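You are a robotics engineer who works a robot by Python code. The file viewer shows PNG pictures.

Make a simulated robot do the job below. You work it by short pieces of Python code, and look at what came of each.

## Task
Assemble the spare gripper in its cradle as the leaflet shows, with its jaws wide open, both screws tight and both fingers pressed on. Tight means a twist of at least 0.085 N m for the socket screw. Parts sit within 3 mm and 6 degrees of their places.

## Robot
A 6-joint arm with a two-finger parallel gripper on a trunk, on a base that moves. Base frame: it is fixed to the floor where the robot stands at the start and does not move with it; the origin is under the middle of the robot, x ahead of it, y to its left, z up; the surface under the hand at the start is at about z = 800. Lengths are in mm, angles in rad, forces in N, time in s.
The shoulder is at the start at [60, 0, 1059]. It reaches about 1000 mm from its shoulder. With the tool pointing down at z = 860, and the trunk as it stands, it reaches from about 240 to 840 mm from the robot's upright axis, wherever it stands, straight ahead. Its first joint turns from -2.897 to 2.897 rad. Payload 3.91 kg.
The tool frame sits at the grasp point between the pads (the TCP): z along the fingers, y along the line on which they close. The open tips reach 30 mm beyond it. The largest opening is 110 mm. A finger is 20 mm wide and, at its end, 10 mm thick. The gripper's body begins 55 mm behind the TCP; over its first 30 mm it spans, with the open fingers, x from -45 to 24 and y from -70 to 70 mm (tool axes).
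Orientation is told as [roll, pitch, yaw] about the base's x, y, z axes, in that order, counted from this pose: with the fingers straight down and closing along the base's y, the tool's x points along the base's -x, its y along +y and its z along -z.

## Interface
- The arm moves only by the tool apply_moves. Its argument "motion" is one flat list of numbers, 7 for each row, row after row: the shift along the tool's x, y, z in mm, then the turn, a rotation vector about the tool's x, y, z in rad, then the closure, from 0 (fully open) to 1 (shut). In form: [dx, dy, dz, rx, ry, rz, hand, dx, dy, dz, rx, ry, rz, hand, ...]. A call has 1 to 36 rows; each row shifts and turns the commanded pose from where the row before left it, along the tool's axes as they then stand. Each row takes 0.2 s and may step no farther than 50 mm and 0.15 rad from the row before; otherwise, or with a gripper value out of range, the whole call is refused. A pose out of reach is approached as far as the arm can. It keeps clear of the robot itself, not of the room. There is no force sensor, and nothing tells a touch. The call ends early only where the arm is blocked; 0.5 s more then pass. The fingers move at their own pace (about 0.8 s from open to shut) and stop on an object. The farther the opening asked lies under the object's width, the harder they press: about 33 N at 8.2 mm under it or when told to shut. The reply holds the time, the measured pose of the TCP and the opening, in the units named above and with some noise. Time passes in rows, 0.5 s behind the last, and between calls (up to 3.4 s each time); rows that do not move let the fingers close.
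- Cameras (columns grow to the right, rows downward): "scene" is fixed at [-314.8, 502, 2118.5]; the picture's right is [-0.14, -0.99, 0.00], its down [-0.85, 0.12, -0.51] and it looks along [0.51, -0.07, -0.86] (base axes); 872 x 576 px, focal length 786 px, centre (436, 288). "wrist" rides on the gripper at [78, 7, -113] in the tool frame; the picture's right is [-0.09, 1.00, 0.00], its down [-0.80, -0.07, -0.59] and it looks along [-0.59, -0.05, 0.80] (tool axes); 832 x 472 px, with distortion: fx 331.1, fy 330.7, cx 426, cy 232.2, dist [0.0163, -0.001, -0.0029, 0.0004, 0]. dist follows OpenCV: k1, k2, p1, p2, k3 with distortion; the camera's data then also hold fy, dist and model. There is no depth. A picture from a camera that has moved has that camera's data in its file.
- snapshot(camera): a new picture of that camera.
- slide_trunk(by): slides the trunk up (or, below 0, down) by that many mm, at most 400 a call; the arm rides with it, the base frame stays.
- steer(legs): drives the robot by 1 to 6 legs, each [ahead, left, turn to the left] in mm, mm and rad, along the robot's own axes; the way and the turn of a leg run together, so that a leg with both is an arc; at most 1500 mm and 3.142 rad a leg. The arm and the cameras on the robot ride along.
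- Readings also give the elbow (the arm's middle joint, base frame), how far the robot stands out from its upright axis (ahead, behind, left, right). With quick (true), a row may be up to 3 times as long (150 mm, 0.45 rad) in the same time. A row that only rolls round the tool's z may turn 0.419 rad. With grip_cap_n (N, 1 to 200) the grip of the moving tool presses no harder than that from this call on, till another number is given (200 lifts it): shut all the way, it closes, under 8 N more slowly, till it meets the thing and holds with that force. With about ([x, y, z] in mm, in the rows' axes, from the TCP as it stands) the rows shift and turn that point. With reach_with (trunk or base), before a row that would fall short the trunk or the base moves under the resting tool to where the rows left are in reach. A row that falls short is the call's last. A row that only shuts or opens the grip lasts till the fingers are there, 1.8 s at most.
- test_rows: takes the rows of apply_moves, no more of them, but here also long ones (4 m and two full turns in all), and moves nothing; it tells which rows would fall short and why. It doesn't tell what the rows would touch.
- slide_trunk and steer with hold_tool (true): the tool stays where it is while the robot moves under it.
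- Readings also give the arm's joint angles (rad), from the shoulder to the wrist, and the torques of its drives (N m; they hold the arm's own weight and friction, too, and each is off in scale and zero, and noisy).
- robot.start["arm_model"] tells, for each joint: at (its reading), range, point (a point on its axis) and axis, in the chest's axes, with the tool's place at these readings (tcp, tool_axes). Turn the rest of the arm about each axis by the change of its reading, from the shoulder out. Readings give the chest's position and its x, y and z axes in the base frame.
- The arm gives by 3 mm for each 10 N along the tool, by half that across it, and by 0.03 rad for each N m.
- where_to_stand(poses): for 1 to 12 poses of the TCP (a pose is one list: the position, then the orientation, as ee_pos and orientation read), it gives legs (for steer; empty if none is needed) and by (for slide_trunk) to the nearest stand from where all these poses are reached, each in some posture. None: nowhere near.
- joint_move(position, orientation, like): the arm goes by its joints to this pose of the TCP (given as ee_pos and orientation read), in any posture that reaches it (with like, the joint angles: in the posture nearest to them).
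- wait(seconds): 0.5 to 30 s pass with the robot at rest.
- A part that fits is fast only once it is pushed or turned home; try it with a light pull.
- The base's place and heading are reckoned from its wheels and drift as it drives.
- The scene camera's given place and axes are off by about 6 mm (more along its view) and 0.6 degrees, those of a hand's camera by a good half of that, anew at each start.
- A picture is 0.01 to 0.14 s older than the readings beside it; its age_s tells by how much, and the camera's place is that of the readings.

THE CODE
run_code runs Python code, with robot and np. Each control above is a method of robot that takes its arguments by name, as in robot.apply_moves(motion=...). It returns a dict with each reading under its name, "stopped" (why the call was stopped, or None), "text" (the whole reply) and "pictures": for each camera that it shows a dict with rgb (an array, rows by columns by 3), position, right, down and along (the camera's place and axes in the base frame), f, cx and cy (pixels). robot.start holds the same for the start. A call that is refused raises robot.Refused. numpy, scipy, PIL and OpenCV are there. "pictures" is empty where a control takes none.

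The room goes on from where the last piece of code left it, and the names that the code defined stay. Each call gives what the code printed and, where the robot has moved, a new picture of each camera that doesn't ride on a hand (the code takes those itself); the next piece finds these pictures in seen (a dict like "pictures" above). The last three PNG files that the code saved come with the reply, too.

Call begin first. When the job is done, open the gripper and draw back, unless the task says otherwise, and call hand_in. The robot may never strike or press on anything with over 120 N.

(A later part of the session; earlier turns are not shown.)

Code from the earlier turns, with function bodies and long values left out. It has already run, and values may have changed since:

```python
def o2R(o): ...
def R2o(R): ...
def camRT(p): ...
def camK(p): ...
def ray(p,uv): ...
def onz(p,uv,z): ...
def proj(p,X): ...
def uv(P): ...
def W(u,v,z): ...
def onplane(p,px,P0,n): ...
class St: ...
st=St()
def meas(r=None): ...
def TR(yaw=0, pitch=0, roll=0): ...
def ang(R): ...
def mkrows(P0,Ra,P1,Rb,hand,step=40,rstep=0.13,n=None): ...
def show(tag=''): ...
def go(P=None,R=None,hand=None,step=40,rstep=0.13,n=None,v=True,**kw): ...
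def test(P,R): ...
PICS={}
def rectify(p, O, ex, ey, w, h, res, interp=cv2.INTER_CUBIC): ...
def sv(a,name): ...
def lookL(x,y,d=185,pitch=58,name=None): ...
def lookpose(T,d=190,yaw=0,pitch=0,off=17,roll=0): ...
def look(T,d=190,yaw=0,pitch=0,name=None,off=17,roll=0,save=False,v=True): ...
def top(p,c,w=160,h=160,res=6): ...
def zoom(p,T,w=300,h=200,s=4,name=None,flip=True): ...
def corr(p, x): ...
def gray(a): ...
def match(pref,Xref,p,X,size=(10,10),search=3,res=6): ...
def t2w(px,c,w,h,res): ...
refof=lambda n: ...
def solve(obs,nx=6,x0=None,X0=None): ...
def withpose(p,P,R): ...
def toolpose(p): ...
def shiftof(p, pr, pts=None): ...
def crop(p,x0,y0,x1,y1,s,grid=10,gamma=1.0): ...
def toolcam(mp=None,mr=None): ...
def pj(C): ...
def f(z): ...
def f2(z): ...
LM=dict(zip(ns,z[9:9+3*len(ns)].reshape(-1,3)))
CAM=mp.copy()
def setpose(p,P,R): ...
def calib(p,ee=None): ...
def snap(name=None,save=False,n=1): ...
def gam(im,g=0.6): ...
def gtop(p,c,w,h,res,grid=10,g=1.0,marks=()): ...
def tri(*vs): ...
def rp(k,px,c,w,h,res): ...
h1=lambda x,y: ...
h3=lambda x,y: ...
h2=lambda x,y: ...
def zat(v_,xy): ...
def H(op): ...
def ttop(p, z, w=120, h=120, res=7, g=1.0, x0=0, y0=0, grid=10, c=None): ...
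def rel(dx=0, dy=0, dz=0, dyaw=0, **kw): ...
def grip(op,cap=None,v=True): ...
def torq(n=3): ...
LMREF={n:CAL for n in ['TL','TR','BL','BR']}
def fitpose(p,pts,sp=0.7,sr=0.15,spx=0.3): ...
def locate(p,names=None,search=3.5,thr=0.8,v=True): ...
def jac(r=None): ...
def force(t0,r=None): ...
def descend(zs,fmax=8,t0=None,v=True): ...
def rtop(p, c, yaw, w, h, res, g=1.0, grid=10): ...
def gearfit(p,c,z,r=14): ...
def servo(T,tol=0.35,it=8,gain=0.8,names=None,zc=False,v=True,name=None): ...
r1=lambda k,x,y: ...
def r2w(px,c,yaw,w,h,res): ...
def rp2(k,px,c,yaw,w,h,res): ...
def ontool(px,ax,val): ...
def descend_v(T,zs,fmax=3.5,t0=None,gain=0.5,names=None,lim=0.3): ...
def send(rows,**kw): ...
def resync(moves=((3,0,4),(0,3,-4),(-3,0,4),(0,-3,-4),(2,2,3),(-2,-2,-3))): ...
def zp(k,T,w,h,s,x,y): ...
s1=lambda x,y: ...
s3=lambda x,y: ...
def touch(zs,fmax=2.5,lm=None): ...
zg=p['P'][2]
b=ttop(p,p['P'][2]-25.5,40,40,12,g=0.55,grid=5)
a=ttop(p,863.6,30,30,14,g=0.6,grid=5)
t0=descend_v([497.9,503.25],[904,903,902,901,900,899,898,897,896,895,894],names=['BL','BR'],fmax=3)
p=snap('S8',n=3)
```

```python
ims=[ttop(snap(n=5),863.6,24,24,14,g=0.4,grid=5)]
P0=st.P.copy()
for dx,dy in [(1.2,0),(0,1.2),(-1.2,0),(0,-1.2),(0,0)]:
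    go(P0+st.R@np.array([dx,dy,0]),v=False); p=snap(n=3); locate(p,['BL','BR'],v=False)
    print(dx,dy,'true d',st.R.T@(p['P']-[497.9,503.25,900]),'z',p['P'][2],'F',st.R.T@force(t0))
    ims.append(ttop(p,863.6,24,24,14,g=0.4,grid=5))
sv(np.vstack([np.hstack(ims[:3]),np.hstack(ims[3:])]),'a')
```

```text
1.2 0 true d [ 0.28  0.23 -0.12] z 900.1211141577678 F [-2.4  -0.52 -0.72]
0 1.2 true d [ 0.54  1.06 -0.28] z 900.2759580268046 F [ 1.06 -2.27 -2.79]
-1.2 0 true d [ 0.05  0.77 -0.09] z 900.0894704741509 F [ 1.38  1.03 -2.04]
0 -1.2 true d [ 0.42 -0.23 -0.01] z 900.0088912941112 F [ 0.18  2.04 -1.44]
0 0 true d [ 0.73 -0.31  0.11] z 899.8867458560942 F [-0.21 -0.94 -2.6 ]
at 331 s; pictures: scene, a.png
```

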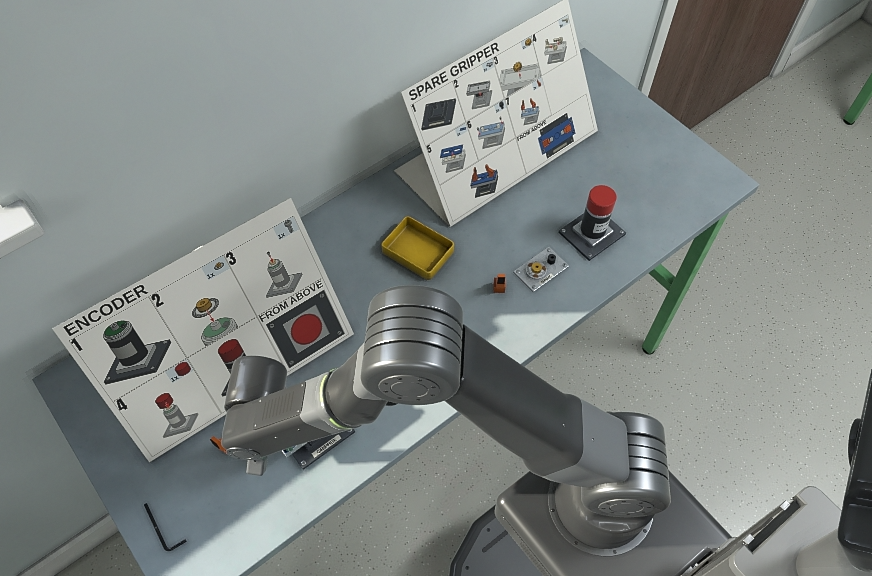

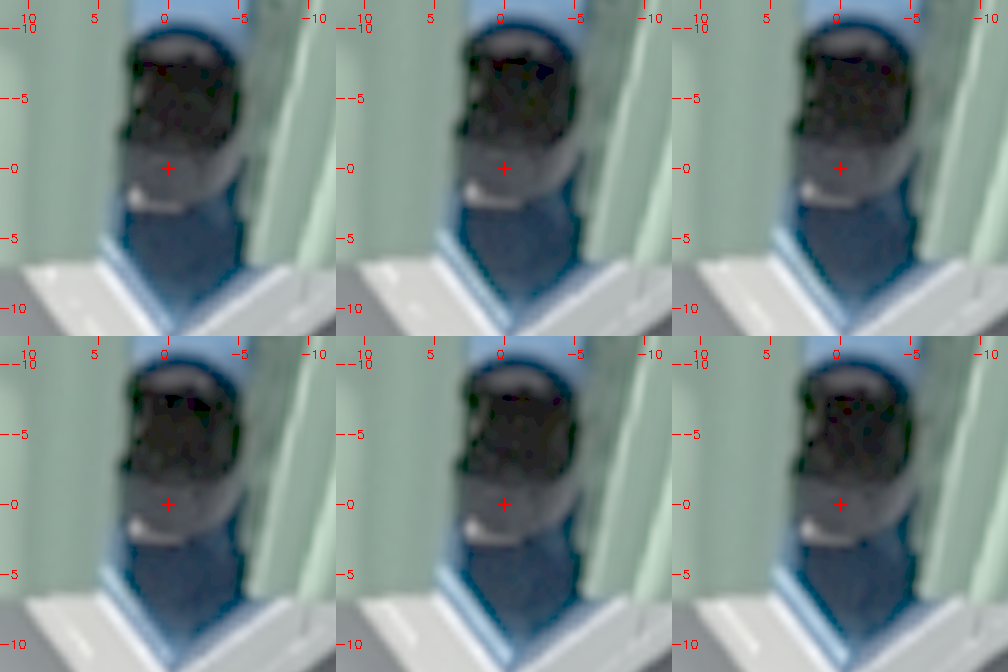

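```python
def t7(n=3):
    T=[]
    for i in range(n):
        r=send([[0,0,0,0,0,0,st.hand]]); T.append(r['joint torques'][6])
    return np.mean(T)
def yawnow(): return ang(st.R)[0]
go(P0+st.R@np.array([-0.3,0,0]),v=False)
for y in [-45,-53,-61,-68]:
    go(R=TR(y),v=False); tq=t7(2); p=snap(n=2); locate(p,['BL','BR'],v=False)
    print(y,'yaw',meas()[1] is None or ang(meas()[1])[0],'P',p['P'],'F',force(t0),'t7',tq,'open',st.last['opening'])
sv(np.hstack([ttop(p,863.6,50,50,10,g=0.5,grid=5)]),'a')
```

```text
-45 yaw -45.025502913254016 P [497.41 503.62 899.9 ] F [-0.49 -1.06  2.16] t7 -0.16999999999999998 open 8.6
-53 yaw -52.76043314752013 P [497.45 503.78 900.01] F [-0.57 -1.4   2.39] t7 -0.15 open 8.5
-61 yaw -60.896433838377824 P [497.45 504.13 900.32] F [ 0.05 -0.48  1.38] t7 -0.195 open 8.5
-68 yaw -67.65733582092155 P [497.47 503.8  899.49] F [-0.61 -1.23  2.21] t7 -0.16 open 7.5
at 336 s; pictures: scene, a.png
```

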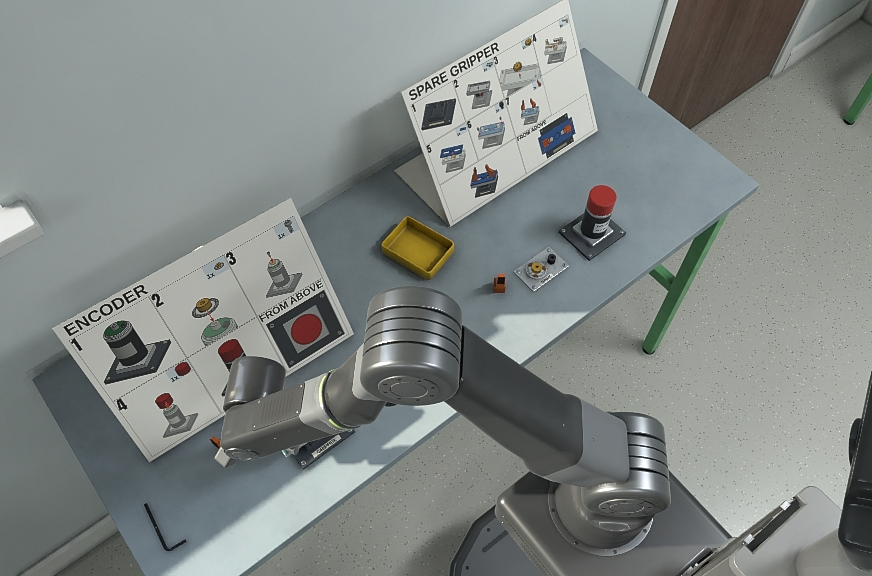

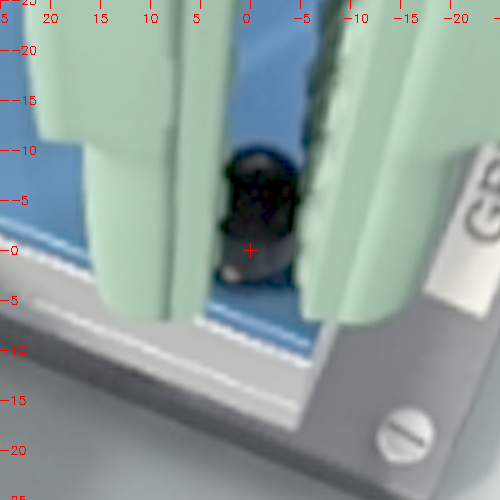

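```python
rel(dz=0.8,v=False); grip(16)
p=snap(n=4); locate(p,['BL','BR']); a=gtop(p,[497.7,503.6,873.5],30,30,14,g=0.45,grid=5)
go(R=TR(-37),v=False); p=snap(n=4); locate(p,['BL','BR']); b=gtop(p,[497.7,503.6,873.5],30,30,14,g=0.45,grid=5)
go(R=TR(-8),v=False); p=snap(n=4); locate(p,['BL','BR']); c=gtop(p,[497.7,503.6,873.5],30,30,14,g=0.45,grid=5)
sv(np.hstack([a,b,c]),'a'); print(t7())
```

```text
grip meas [496.9  503.39 899.9 ] [-67.66   0.17   0.06] | err [-1.27  0.42  0.1 ] [-0.14 -0.12  0.34] open 15.9 q [-0.85  0.83  0.    1.48 -0.    0.83  2.02]
locate [('BL', 0.95)] shift [ 0.58  0.28 -0.13] res [ 0.1 -0. ] -> P [498.19 503.93 899.73] [-67.77   0.12   0.04] P-cmd [ 0.02  0.96 -0.07]
locate [('BL', 0.92), ('BR', 0.96)] shift [ 1.07  0.55 -0.09] res [ 0.1 -0.   0.1  0. ] -> P [498.06 503.48 899.81] [-36.86   0.1    0.06] P-cmd [-0.11  0.51  0.01]
locate [('BL', 0.93), ('BR', 0.97)] shift [0.86 0.39 0.03] res [ 0.  -0.   0.   0.1] -> P [498.01 503.05 900.14] [-7.64  0.09  0.16] P-cmd [-0.16  0.08  0.34]
-0.13333333333333333
at 341 s; pictures: scene, a.png
```

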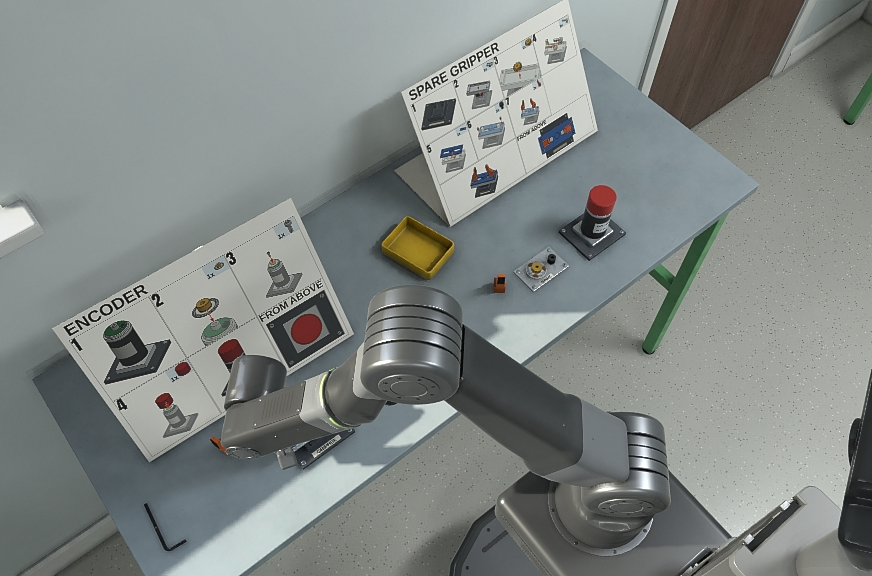

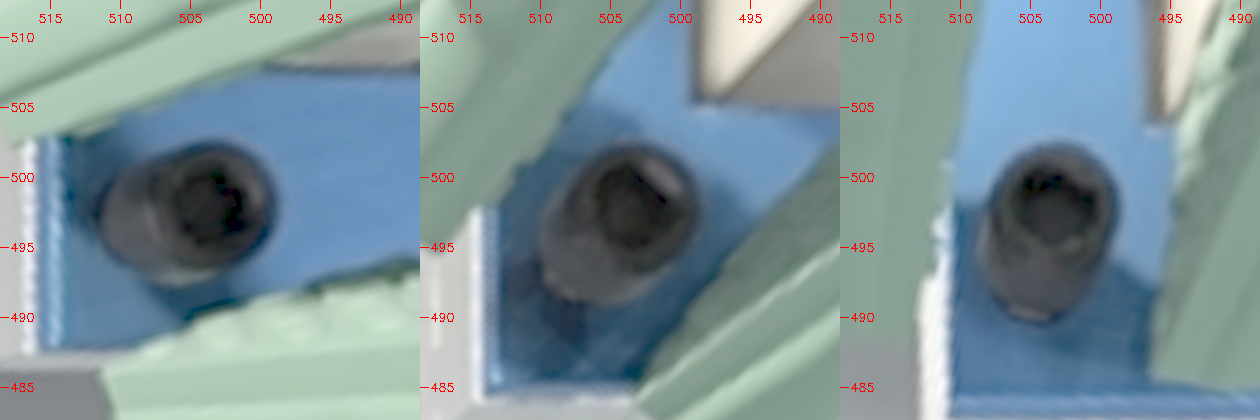

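```python
def headz(p,S,ref,zref):
    # height of the head's top from its apparent shift along the line of sight
    X=np.array([S[0],S[1],zref]); Y,c=match(ref,X,p,X,(11,11),3.5)
    if Y is None: return np.nan,0
    t,d=ray(p,proj(p,Y)[0]); s=(X[:2]-t[:2])@d[:2]/(d[:2]@d[:2]); return (t+s*d)[2],c
def stroke(S,z,y0,y1,cap=33,press=0.6,names=['BL','BR'],steps=1,name=None):
    go([st.P[0],st.P[1],z],TR(y0),hand=H(16),v=False)
    for i in range(3):
        p=snap(name,n=2); locate(p,names,v=False); e=np.array(S[:2])-p['P'][:2]
        if np.linalg.norm(e)<0.6 or i==2: break
        go(st.P+[0.7*e[0],0.7*e[1],0],v=False)
    grip(0,cap=cap,v=False); o0=st.last['opening']; T=[]
    for i in range(steps):
        go([st.P[0],st.P[1],z-press],TR(y0+(y1-y0)*(i+1)/steps),v=False,rstep=0.14); T.append(st.last['joint torques'][6])
    T[-1]=(T[-1]+2*t7(2))/3; o1=st.last['opening']; ye=ang(meas()[1])[0]-y1
    grip(16,v=False); tb=st.last['joint torques'][6]
    return p,T,o0,o1,ye,tb
S1=[497.9,503.4]
go(R=TR(-6),v=False); REF1=snap(n=4); locate(REF1,['BL','BR'])
ims=[]
for i in range(6):
    p,T,o0,o1,ye,tb=stroke(S1,899.3-0.15*i,-6,-70)
    hz,c=headz(p,S1,REF1,873.5); ims.append(gtop(p,[S1[0],S1[1],873],16,16,14,g=0.4,grid=50))
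    print(i,'head %.2f (%.2f)'%(hz,c),'P',p['P'],'t7',np.array(T),'free',tb,'open',o0,o1,'yaw err %.2f'%ye)
    if T[-1]>-0.08: break
sv(np.hstack(ims),'a')
```

```text
locate [('BL', 0.92), ('BR', 0.96)] shift [ 0.33  0.26 -0.19] res [-0.   0.1  0.  -0.1] -> P [498.06 503.27 899.65] [-6.03  0.02  0.06] P-cmd [-0.11  0.3  -0.15]
0 head 873.59 (1.00) P [498.24 503.38 899.74] t7 [-0.2] free -0.19 open 8.2 8.2 yaw err 0.11
1 head 872.48 (0.99) P [498.08 502.9  899.81] t7 [-0.18] free -0.19 open 7.7 7.7 yaw err 0.05
2 head 871.52 (0.99) P [497.46 504.28 900.07] t7 [-0.21] free -0.2 open 8.0 7.7 yaw err 0.22
3 head 872.53 (1.00) P [498.15 503.5  899.36] t7 [-0.17] free -0.19 open 8.4 8.4 yaw err -0.01
4 head 872.50 (0.99) P [497.65 503.37 898.38] t7 [-0.19] free -0.19 open 8.2 8.1 yaw err -0.06
5 head 872.53 (0.99) P [497.73 503.23 897.79] t7 [-0.21] free -0.2 open 8.6 8.5 yaw err 0.05
at 380 s; pictures: scene, a.png
```

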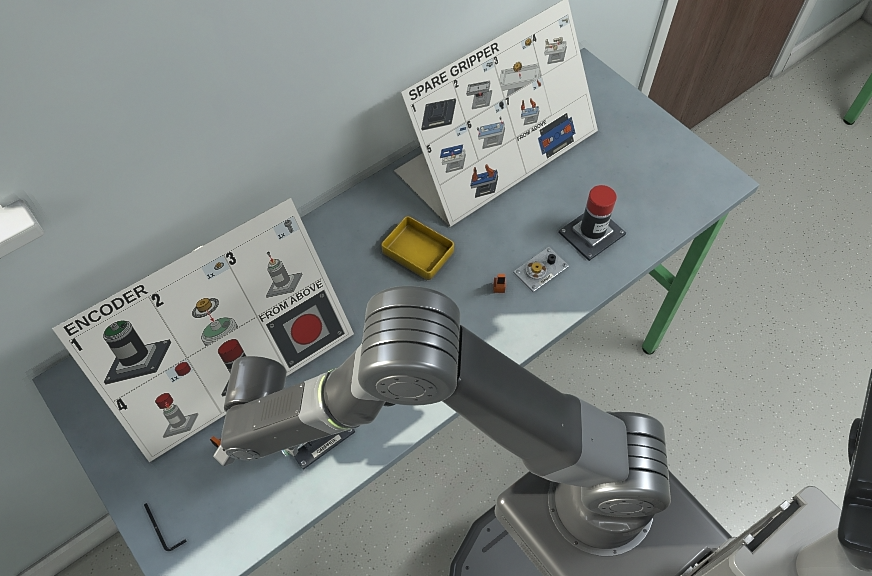

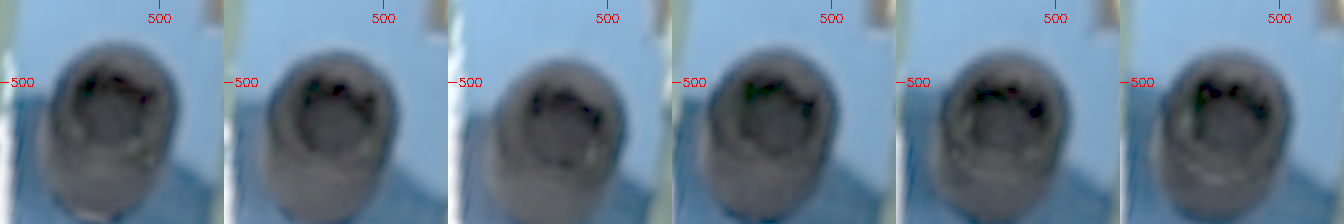

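```python
go([st.P[0],st.P[1],898.3],TR(-37),v=False); p=servo([S1[0],S1[1],898],names=['BL','BR'],tol=0.5,it=3,v=False)
grip(0,cap=33); t0=torq(2); p=snap(n=2); locate(p,['BL','BR']); ims=[gtop(p,[497.7,503.6,868],36,36,10,g=0.45,grid=5)]
z0=st.P[2]
for dz in [1,2,3,0]:
    go([st.P[0],st.P[1],z0+dz],v=False); p=snap(n=2); locate(p,['BL','BR'],v=False)
    print(dz,p['P'],force(t0),st.last['opening'])
    if dz in (3,0): ims.append(gtop(p,[497.7,503.6,868],36,36,10,g=0.45,grid=5))
sv(np.hstack(ims),'a')
```

```text
grip meas [497.86 502.84 897.7 ] [-36.83  -0.06   0.11] | err [-0.48 -0.11 -0.6 ] [ 0.13 -0.02  0.17] open 8.8 q [-0.85  0.83  0.    1.48  0.    0.82  1.48]
locate [('BL', 0.92), ('BR', 0.95)] shift [ 0.2   0.17 -0.27] res [ 0.   0.1  0.  -0.1] -> P [498.02 502.99 897.33] [-36.97  -0.01   0.12] P-cmd [-0.32  0.05 -0.97]
1 [498.01 502.99 897.42] [-0.84 -1.03  0.34] 8.8
2 [498.07 503.05 897.71] [ 0.14 -0.76 -3.58] 8.8
3 [498.6  502.78 899.2 ] [ 0.28 -1.07 -2.96] 8.8
0 [498.27 503.75 897.23] [ 0.27 -1.06  0.89] 8.8
at 386 s; pictures: scene, a.png
```

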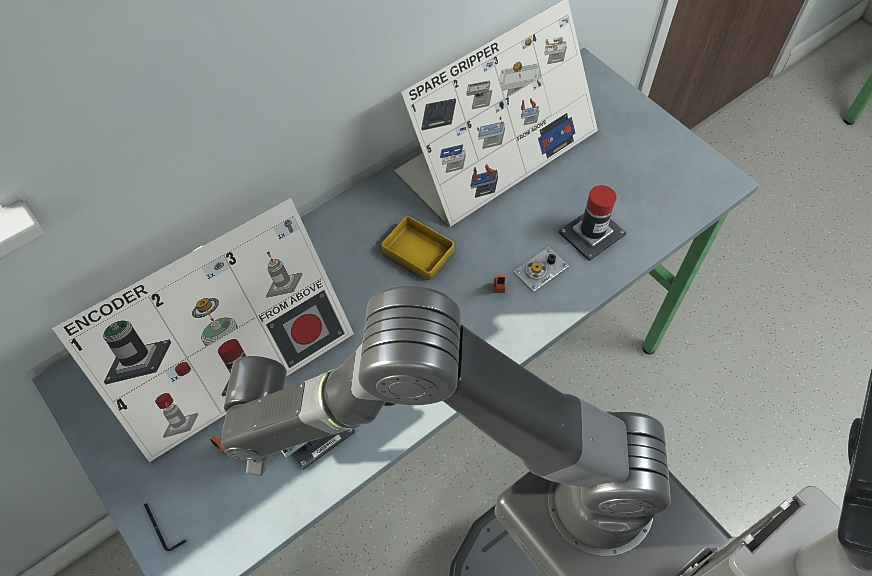

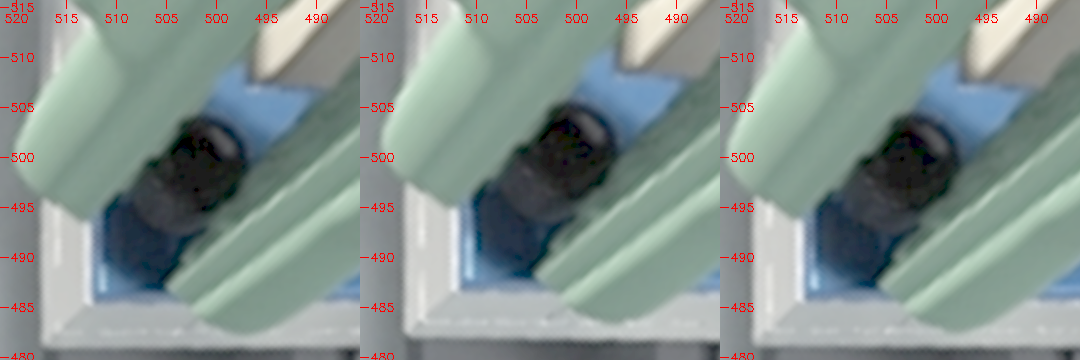

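```python
grip(16,v=False)
def relhead(p,ref,S,corner,zref):
    X=np.array([corner[0],corner[1],863.6]); Y,c=match(ref,X,p,X,(8,8),3)
    d=np.zeros(3) if Y is None else Y-X
    q=dict(p); setpose(q,p['P']-d,p['R'])
    return headz(q,S,ref,zref)[0],d[:2]
ims=[]
for i in range(12):
    p,T,o0,o1,ye,tb=stroke(S1,max(897.6-0.18*i,895.8),-6,-70,press=0.3)
    hz,d=relhead(p,REF1,S1,(489,509.5),873.5); ims.append(gtop(p,[S1[0]-3,S1[1]+1,871],22,26,10,g=0.4,grid=50))
    print(i,'head %.2f'%hz,'cover',d,'P',p['P'],'t7',np.array(T),'free',tb,'open',o0,o1,'yaw err %.2f'%ye)
    if T[-1]>-0.11: break
while len(ims)%6: ims.append(ims[0]*0)
sv(np.vstack([np.hstack(ims[i:i+6]) for i in range(0,len(ims),6)]),'a')
```

```text
0 head 873.03 cover [-0.3  0.9] P [497.98 503.23 896.48] t7 [-0.21] free -0.19 open 8.5 8.4 yaw err 0.05
1 head 872.72 cover [-0.07  0.75] P [497.88 503.62 896.86] t7 [-0.19] free -0.16 open 8.7 8.7 yaw err 0.17
2 head 872.64 cover [0.62 0.79] P [498.27 503.41 896.55] t7 [-0.23] free -0.18 open 8.7 8.7 yaw err 0.05
3 head 872.41 cover [0.29 0.66] P [497.79 503.7  896.15] t7 [-0.18] free -0.22 open 9.0 8.5 yaw err -0.01
4 head 872.49 cover [-0.62 -0.15] P [497.88 503.45 897.43] t7 [-0.22] free -0.23 open 8.9 8.9 yaw err -0.12
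5 head 872.08 cover [-0.41  0.47] P [497.97 503.18 896.35] t7 [-0.2] free -0.16 open 8.6 8.6 yaw err -0.06
6 head 871.83 cover [-0.16  0.4 ] P [497.53 503.08 896.36] t7 [-0.22] free -0.2 open 8.8 8.8 yaw err 0.11
7 head 872.04 cover [-0.07  0.4 ] P [497.69 503.62 896.62] t7 [-0.2] free -0.18 open 8.7 8.7 yaw err 0.28
8 head 872.02 cover [-0.7   0.24] P [497.66 504.14 896.54] t7 [-0.2] free -0.19 open 8.8 8.8 yaw err -0.06
9 head 871.83 cover [-0.49  0.2 ] P [497.76 503.34 896.44] t7 [-0.2] free -0.16 open 9.0 9.0 yaw err 0.05
10 head 871.70 cover [-0.78  0.15] P [497.68 503.29 896.25] t7 [-0.21] free -0.18 open 8.6 8.5 yaw err -0.01
11 head 871.56 cover [-0.66  0.6 ] P [497.84 503.5  896.07] t7 [-0.2] free -0.18 open 8.8 8.8 yaw err -0.18
at 466 s; pictures: scene, a.png
```

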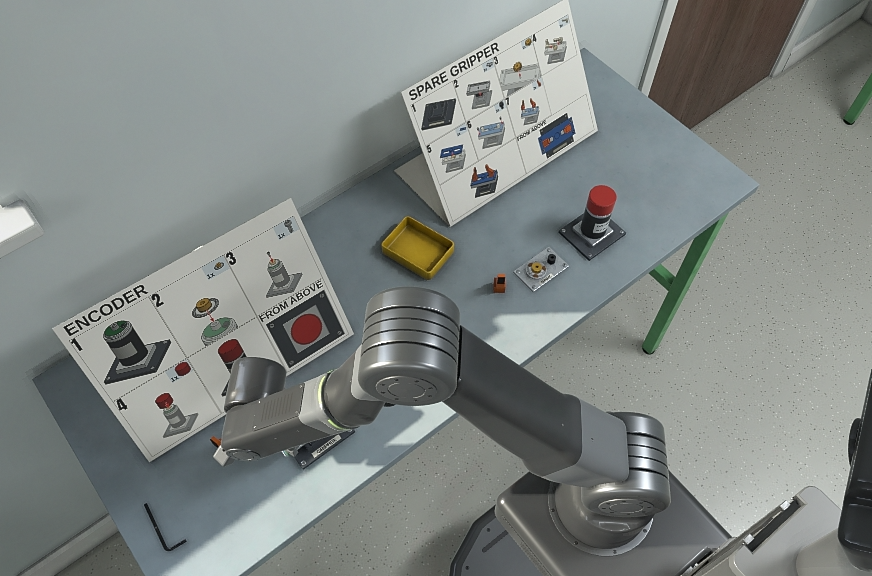

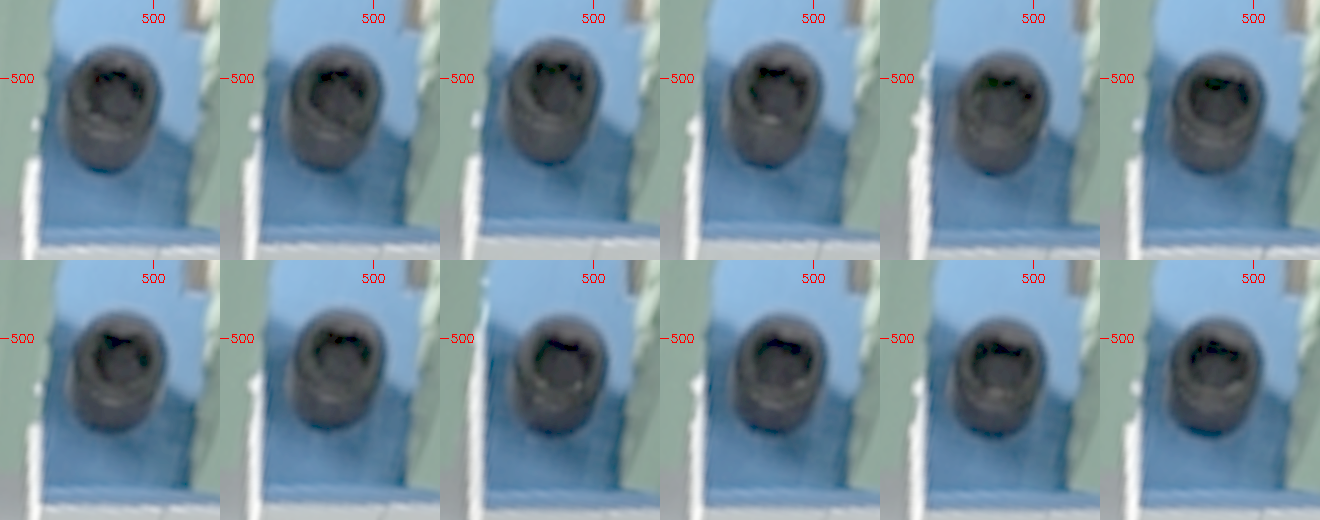

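```python
def runin(S,ref,corner,zref,n,z0,y0=-6,y1=-70,zmin=895.3,names=['BL','BR'],cap=33):
    ims=[]; done=False
    for i in range(n):
        p,T,o0,o1,ye,tb=stroke(S,max(z0-0.14*i,zmin),y0,y1,press=0.3,names=names,cap=cap)
        hz,d=relhead(p,ref,S,corner,zref); ims.append(gtop(p,[S[0],S[1],870],22,22,10,g=0.4,grid=50))
        print(i,'head %.2f'%hz,'cover',d,'z %.1f'%p['P'][2],'t7',np.array(T),'free',tb,'open',o0,o1,'yaw err %.2f'%ye)
        if abs(T[-1]+0.195)>0.06: done=True; break
    ims=ims[-6:]; sv(np.hstack(ims),'a'); return done
runin(S1,REF1,(489,509.5),873.5,16,895.8,cap=20)
```

```text
0 head 871.39 cover [-0.82  0.77] z 896.2 t7 [-0.2] free -0.23 open 7.9 7.9 yaw err -0.29
1 head 871.41 cover [-1.16  0.41] z 896.7 t7 [-0.14] free -0.22 open 8.5 8.4 yaw err 0.11
2 head 870.95 cover [-0.83  0.78] z 896.7 t7 [-0.21] free -0.23 open 7.9 8.1 yaw err -0.18
3 head 871.04 cover [-1.05  0.39] z 895.9 t7 [-0.17] free -0.2 open 7.8 7.8 yaw err -0.18
4 head 870.87 cover [-0.92  0.18] z 896.6 t7 [-0.16] free -0.21 open 7.6 7.6 yaw err -0.18
5 head 870.82 cover [-0.85  0.31] z 896.1 t7 [-0.14] free -0.12 open 8.1 8.1 yaw err 0.17
6 head 870.82 cover [-1.15  0.19] z 896.6 t7 [-0.22] free -0.24 open 7.7 8.4 yaw err -0.29
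7 head 870.75 cover [-1.69  0.18] z 895.8 t7 [-0.25] free -0.21 open 8.7 8.1 yaw err -0.12
8 head 870.73 cover [-1.13  0.5 ] z 896.4 t7 [-0.22] free -0.17 open 8.1 8.1 yaw err -0.18
9 head 870.72 cover [-1.12  0.25] z 896.4 t7 [-0.25] free -0.23 open 8.9 8.0 yaw err -0.35
10 head 870.79 cover [-1.17  0.18] z 896.7 t7 [-0.23] free -0.21 open 8.3 8.5 yaw err -0.29
11 head 870.76 cover [-1.85  0.38] z 896.4 t7 [-0.26] free -0.15 open 8.4 8.4 yaw err 0.05
at 548 s; pictures: scene, a.png
```

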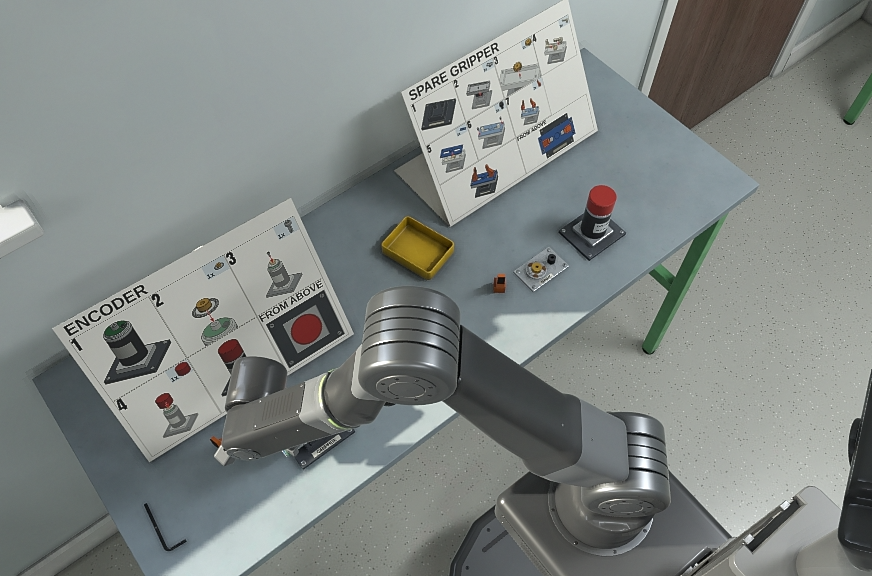

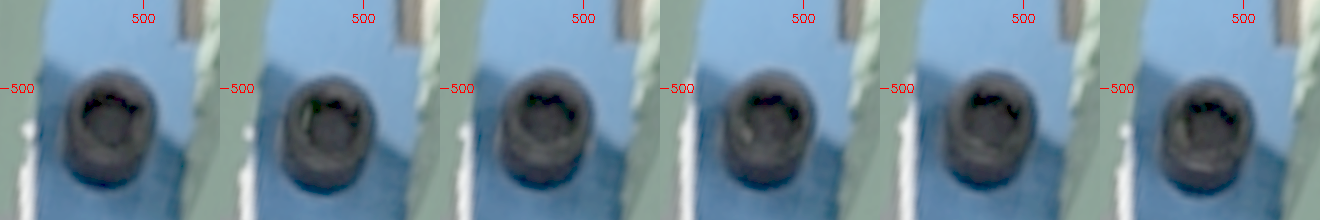

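```python
def hexview(S,z,yaw,names=['BL','BR'],n=8,g=0.35):
    p=snap(n=n); locate(p,names,v=False)
    im=top(p,[S[0],S[1],z],14,14,22).astype(np.float32).mean(2)
    lo,hi=np.percentile(im[60:-60,60:-60],[0.5,90]); im=np.clip((im-lo)/(hi-lo),0,1)**0.7*255
    return p,np.repeat(im.astype(np.uint8)[...,None],3,2)
ims=[]
S1=[496.8,503.7]
go([st.P[0],st.P[1],895.3],TR(-20),v=False); ims.append(hexview(S1,870.7,-20)[1])
for k in range(3):
    p,T,o0,o1,ye,tb=stroke(S1,895.3,-20,-45,cap=200,press=0.3,steps=5); print(np.array(T),tb,o0,o1,ye)
    go([st.P[0],st.P[1],895.3],TR(-20),v=False); ims.append(hexview(S1,870.7,-20)[1])
sv(np.hstack(ims),'a')
```

```text
[-0.04 -0.05 -0.03 -0.09 -0.05] -0.12 7.9 7.9 0.14638442528522688
[-0.18 -0.19 -0.2  -0.09 -0.06] -0.14 9.0 7.6 0.0890886457721436
[-0.15 -0.21 -0.24 -0.07 -0.03] -0.1 8.3 7.9 0.03179286625906741
at 570 s; pictures: scene, a.png
```

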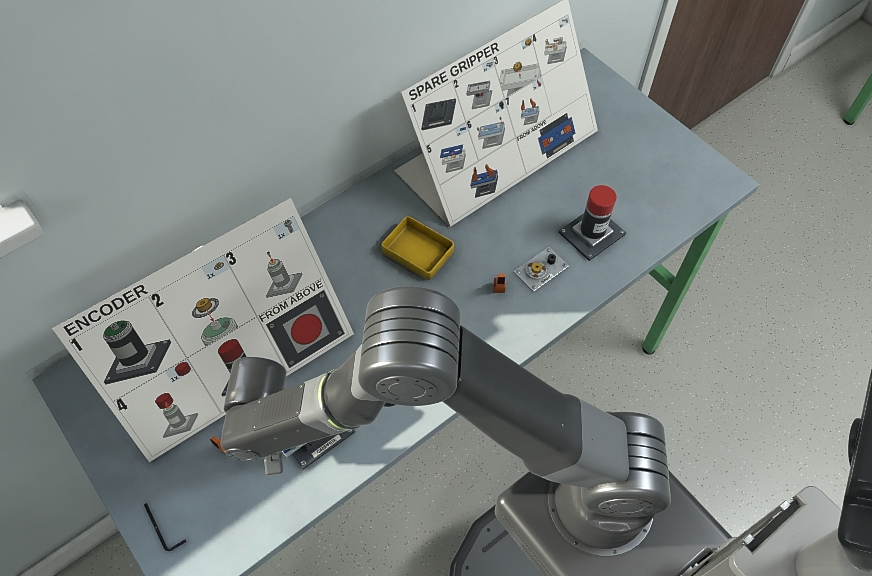

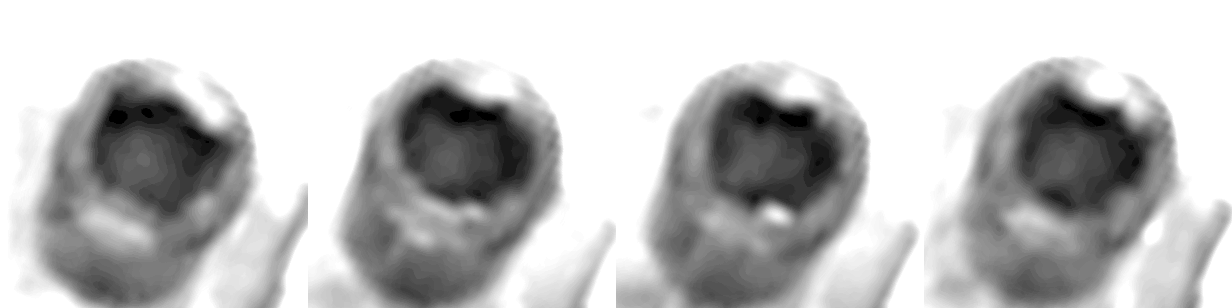

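```python
rel(dz=40,step=10,v=False); go(hand=H(60),v=False)
SP=np.array([497,503.7,866.])
P,R=lookpose(SP,175,60,50,22); print(P,P+R@CAM,test(P,R))
P,R=lookpose(SP,175,-90,50,22); print(P,P+R@CAM,test(P,R))
P,R=lookpose(SP,175,-50,50,22); print(P,P+R@CAM,test(P,R))
```

```text
[491.94 472.84 907.28] [413.78 359.56 920.08] would fall short: row 3, 4 (row 3: the arm can't take that pose from this posture; short by 5.0 mm and 0.087 rad; another posture of the arm reaches the last pose; with reach_with the robot looks for a place from which the rows are in reach)
[485.95 532.96 907.28] [497.   670.13 920.08] every row is in reach
[469.73 519.01 907.28] [390.02 631.2  920.08] every row is in reach
at 572 s; pictures: scene
```

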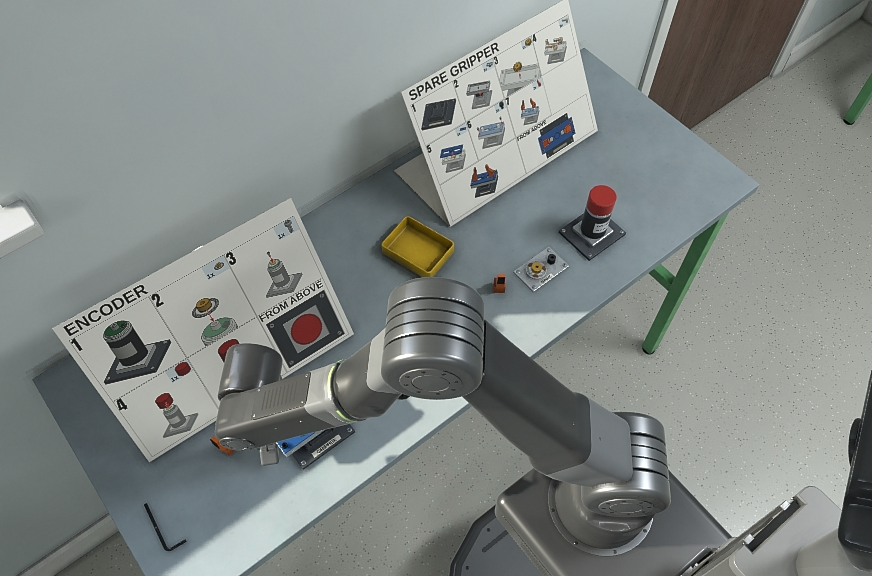

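```python
go([470,519,940],TR(-50,25),v=False)
p=look(SP,175,-50,50,'S9',off=22); p=snap('S9',n=6)
sv(gam(zoom(p,SP,100,70,12),0.7),'a')
```

```text
meas [467.75 519.5  909.2 ] [-50.53  50.25   0.34] | err [-1.98  0.49  1.92] [-0.05 -0.33 -0.26] open 60.6 q [-1.16  0.99  0.    1.52 -0.82  1.24  2.56]
at 576 s; pictures: scene, a.png
```

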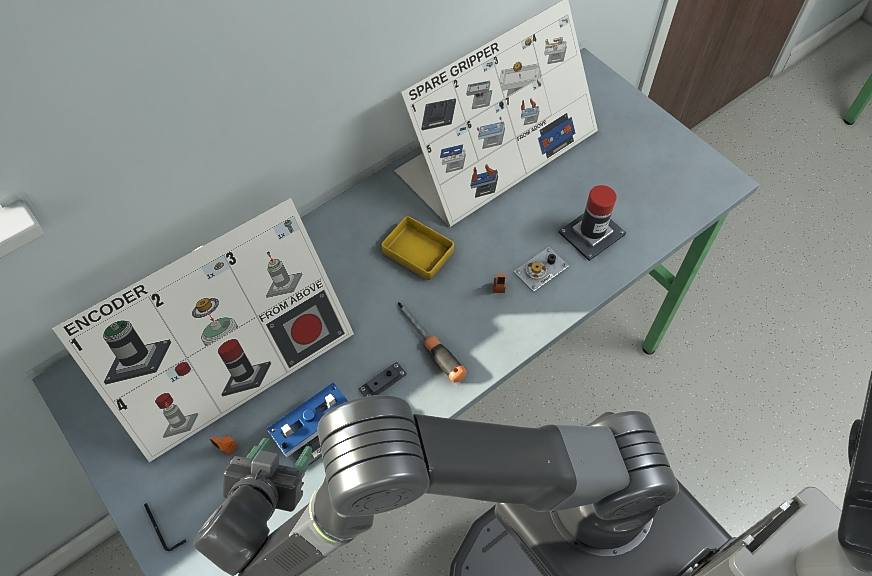

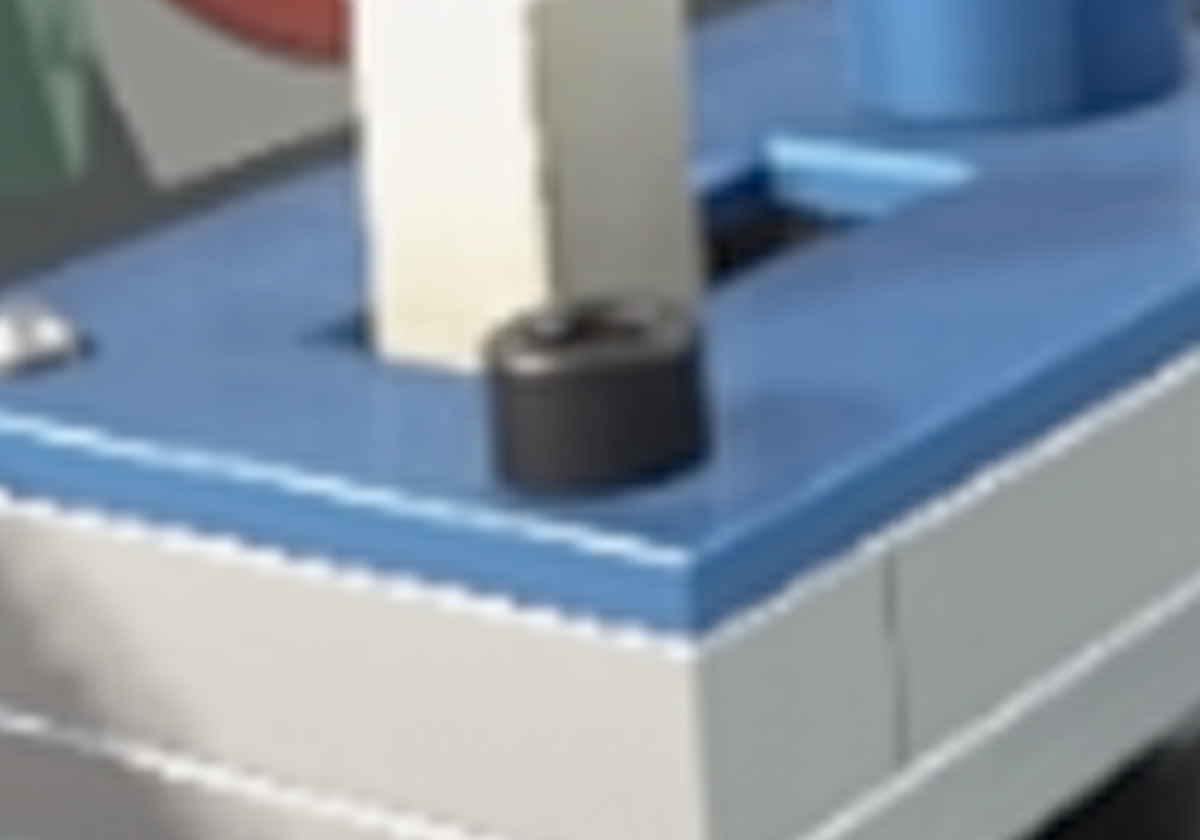

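```python
go([470,519,940],TR(-45,25),v=False); go([496.8,503.7,930],TR(-25),hand=H(16),v=False); go([496.8,503.7,896],step=8,v=False)
p=servo([496.8,503.7,895.5],names=['BL','BR'],tol=0.5,it=4,v=False); a=ttop(p,870.5,24,24,14,g=0.45,grid=5)
def sweep(ys,n=2):
    out=[]
    for y in ys:
        go(R=TR(y),v=False); T=[st.last['joint torques'][6]]
        for i in range(n-1): T.append(robot.wait(seconds=0.5)['joint torques'][6])
        out.append((np.mean(T),ang(meas()[1])[0]-y))
    return np.array(out)
ys=list(range(-26,-50,-2))
A=sweep(ys); go(R=TR(-25),v=False); grip(0,cap=200); B=sweep(ys); o=st.last['opening']; grip(16,v=False)
print(ys); print('free',A.T); print('grip',B.T,o); print(A.mean(0),B.mean(0))
sv(a,'a')
```

```text
grip meas [496.09 503.98 898.4 ] [-25.14  -0.17  -0.11] | err [-1.32  0.38  2.4 ] [-0.03  0.2  -0.14] open 8.3 q [-0.85  0.83  0.    1.48  0.    0.83  1.27]
[-26, -28, -30, -32, -34, -36, -38, -40, -42, -44, -46, -48]
free [[-0.23 -0.22 -0.16 -0.15 -0.22 -0.21 -0.2  -0.21 -0.24 -0.21 -0.23 -0.23]
 [ 0.05 -0.01 -0.01 -0.02 -0.02  0.03  0.08  0.02  0.07 -0.05 -0.06 -0.06]]
grip [[-0.29 -0.29 -0.3  -0.23 -0.14 -0.12 -0.15 -0.05 -0.1  -0.1  -0.03 -0.08]
 [-0.23  0.11 -0.3  -0.36  0.15  0.2   0.31  0.07  0.24  0.52  0.4   0.4 ]] 7.9
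[-0.21  0.  ] [-0.16  0.12]
at 607 s; pictures: scene, a.png
```

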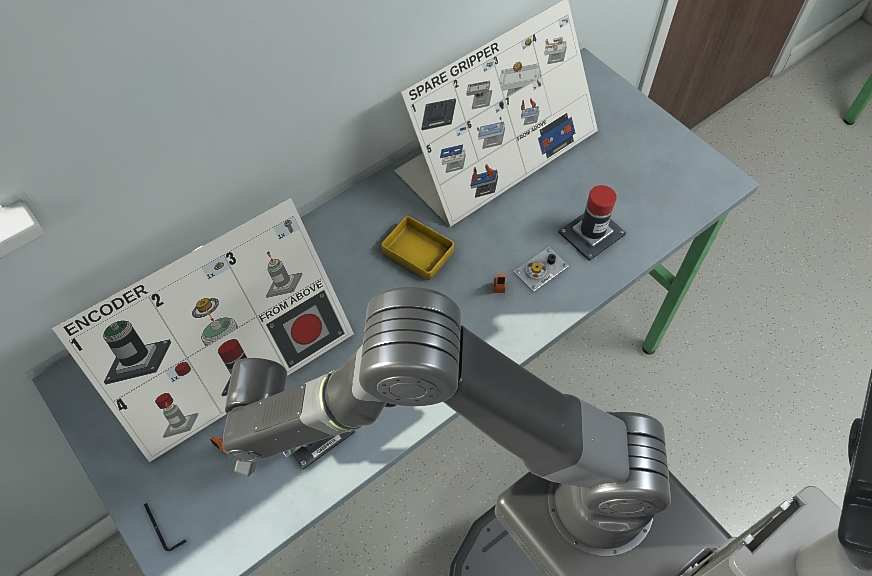

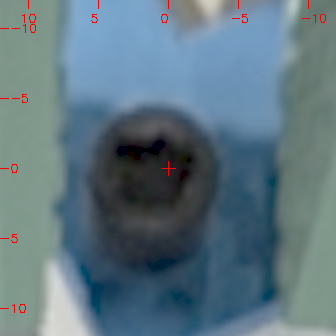

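```python
rel(dz=45,step=10,v=False); go([530,400,945],TR(-37),hand=H(50),v=False)
go([545,385,935],v=False)
p=snap('B2',n=3); locate(p,['BL','BR']); a=gtop(p,[516,442.6,864],150,76,7)
go([520,300,950],v=False,hand=H(20)); go([515,277.1,930],v=False); go([515,277.1,856],step=20,v=False)
p=snap('S10',n=3); b=ttop(p,818.5,40,40,12,g=0.55,grid=5); print(p['P'])
sv(a,'a'); sv(b,'b')
```

```text
locate [('BR', 0.98)] shift [ 0.98  0.1  -0.07] res [0.1 0. ] -> P [545.83 385.68 936.29] [-37.02  -0.01   0.14] P-cmd [0.83 0.68 1.29]
[514.24 276.51 857.1 ]
at 614 s; pictures: scene, a.png, b.png
```

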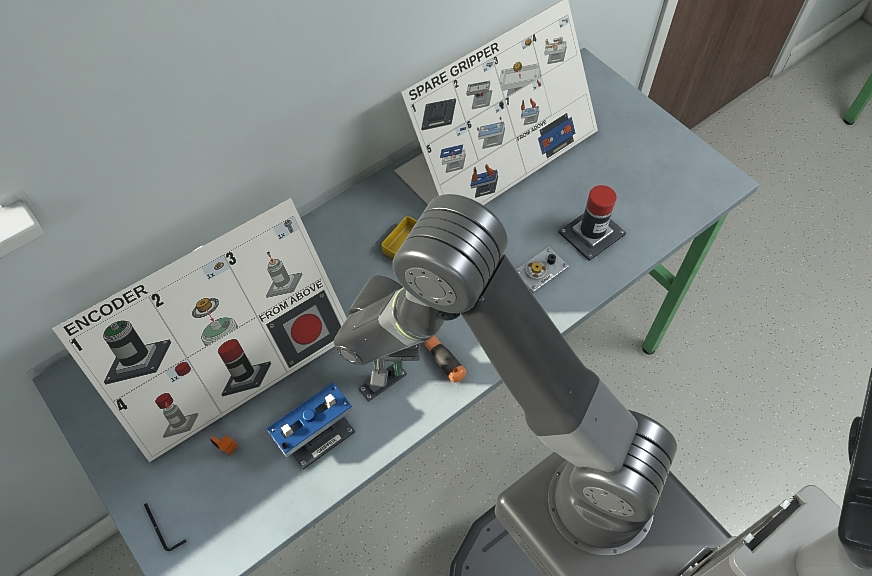

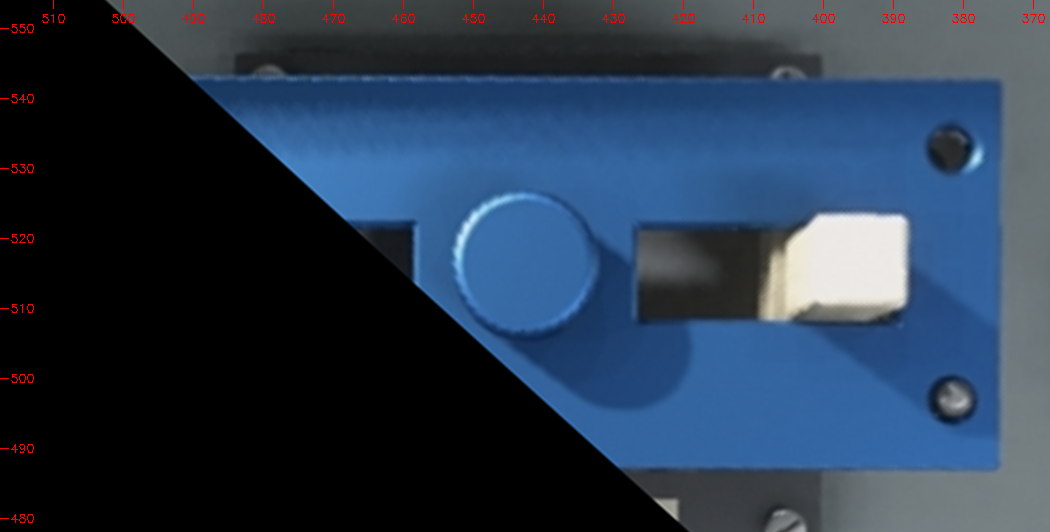

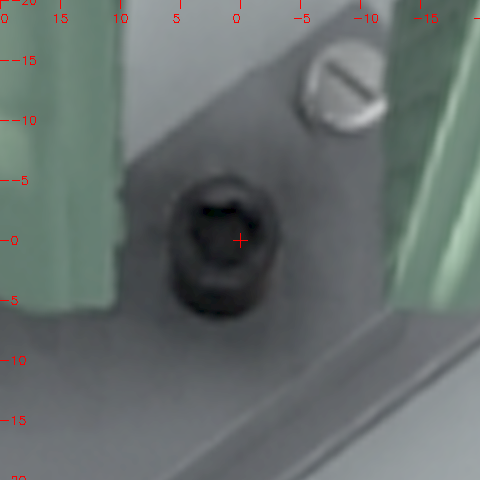

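```python
rel(-0.5,1.1,0,v=False); p=touch([849,846,845],fmax=3); a=ttop(p,818.5,30,30,12,g=0.55,grid=5)
grip(0,cap=200)
p=snap(n=3); zg=p['P'][2]; print('zg',zg)
for dz in [3,5,12]: rel(dz=dz,v=False,step=5)
p=snap('S11',n=3); b=ttop(p,p['P'][2]-26,30,30,12,g=0.55,grid=5); print(st.last['opening'])
go([520,300,955],v=False,step=25); go([532.7,381.3,950],v=False,step=25); go([532.7,381.3,915],step=12,v=False)
p=snap('S12',n=3); locate(p,['BL','BR'])
sv(np.hstack([a,b,gtop(p,[532.7,381.3,864],30,30,12,g=0.7,grid=5),ttop(p,p['P'][2]-39,30,30,12,g=0.55,grid=5)]),'a'); sv(p['rgb'],'b')
```

```text
z cmd 849.0 est 850.1 F [0. 0. 0.]
z cmd 846.0 est 847.1 F [ 0.18 -0.51 -0.12]
z cmd 845.0 est 845.7 F [0.09 0.05 0.43]
grip meas [513.85 278.38 847.6 ] [-37.12   0.11   0.06] | err [-2.21  0.71  2.6 ] [-0.02 -0.13 -0.12] open 8.4 q [-0.44  0.82  0.    1.78 -0.    0.53  1.07]
zg 846.2321078782984
8.3
locate [('BR', 0.98)] shift [ 0.05  0.07 -0.01] res [ 0. -0.] -> P [531.16 382.47 916.6 ] [-37.09   0.1    0.01] P-cmd [-1.54  1.17  1.6 ]
at 623 s; pictures: scene, a.png, b.png
```

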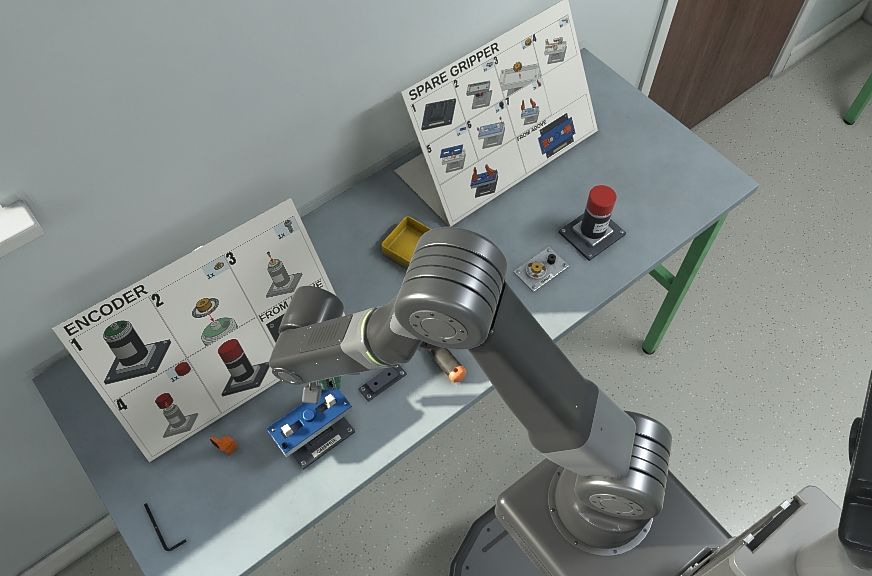

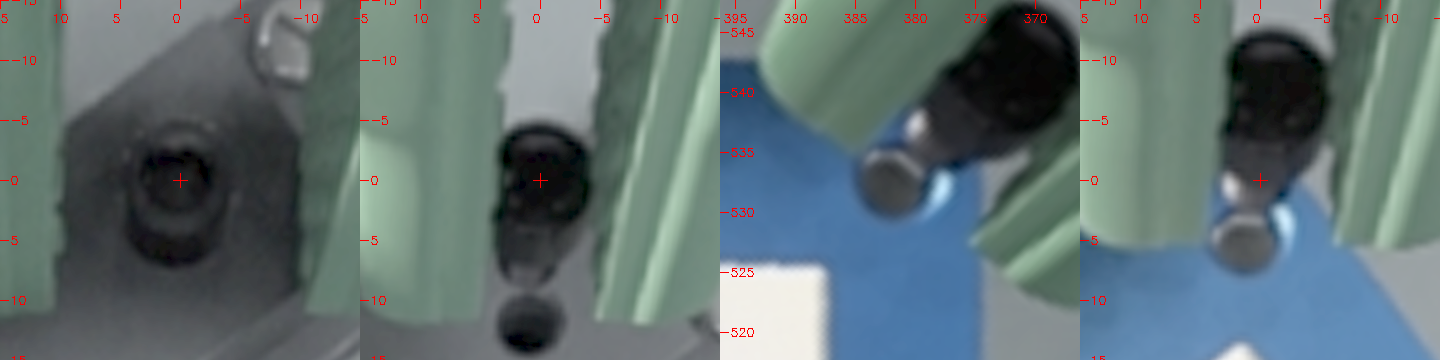

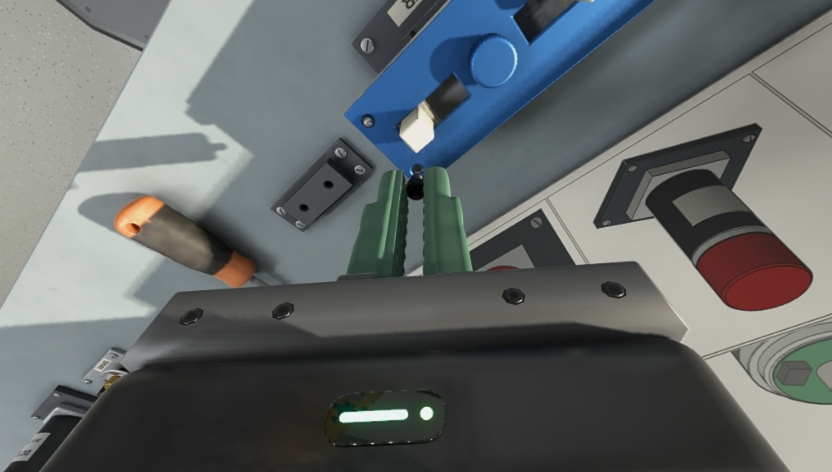

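```python
p=PICS['S12']
for n,px,zz in [('hs1',(341,152),805.3),('hs2',(359.5,169),805.3)]:
    LM[n]=onz(p,px,zz); LMREF[n]=['S12']; print(LM[n])
N2=['BR','hs1','hs2']
S2=[532.6,381.1]
go([533.5,380.5,905],v=False,step=5)
p=servo([S2[0],S2[1],904],names=N2)
a=ttop(p,864,30,30,14,g=0.6,grid=5)
t0=descend_v(S2,[903.5,902.5,901.5,900.5,899.5,898.5,897.5,896.5],names=N2,fmax=3)
p=snap('S13',n=3); locate(p,N2)
sv(np.hstack([a,ttop(p,864,30,30,14,g=0.6,grid=5)]),'a')
```

```text
[506.87 330.41 805.3 ]
[524.43 330.1  805.3 ]
 servo 0 e [-1.14 -0.16 -2.42] [-37.06   0.12  -0.03] 
 servo 1 e [ 0.81 -0.04 -2.39] [-37.07   0.11  -0.01] 
 servo 2 e [-0.15  0.18 -2.14] [-37.05   0.13   0.  ] 
z cmd 903.5 true 904.8 e [-0.03  0.37] F [0. 0. 0.]
z cmd 902.5 true 903.5 e [ 0.41 -0.14] F [ 0.52 -0.2   0.55]
z cmd 901.5 true 902.3 e [-0.49  0.18] F [-0.53  0.54  0.24]
z cmd 900.5 true 901.3 e [-0.35  0.5 ] F [ 0.83  1.49 -0.13]
z cmd 899.5 true 900.5 e [-0.05 -0.07] F [ 1.58 -0.58 -0.95]
z cmd 898.5 true 900.3 e [ 0.07 -0.  ] F [ 4.13 -0.62  1.28]
z cmd 897.5 true 900.0 e [-0.05  0.12] F [1.08 0.63 3.7 ]
contact
locate [('BR', 0.98), ('hs1', 0.98), ('hs2', 0.98)] shift [0.33 0.06 0.34] res [ 0.1 -0.1 -0.1  0.1  0.   0.1] -> P [532.65 380.98 899.99] [-37.04   0.2    0.09] P-cmd [-0.36  0.18  2.49]
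at 628 s; pictures: scene, a.png
```

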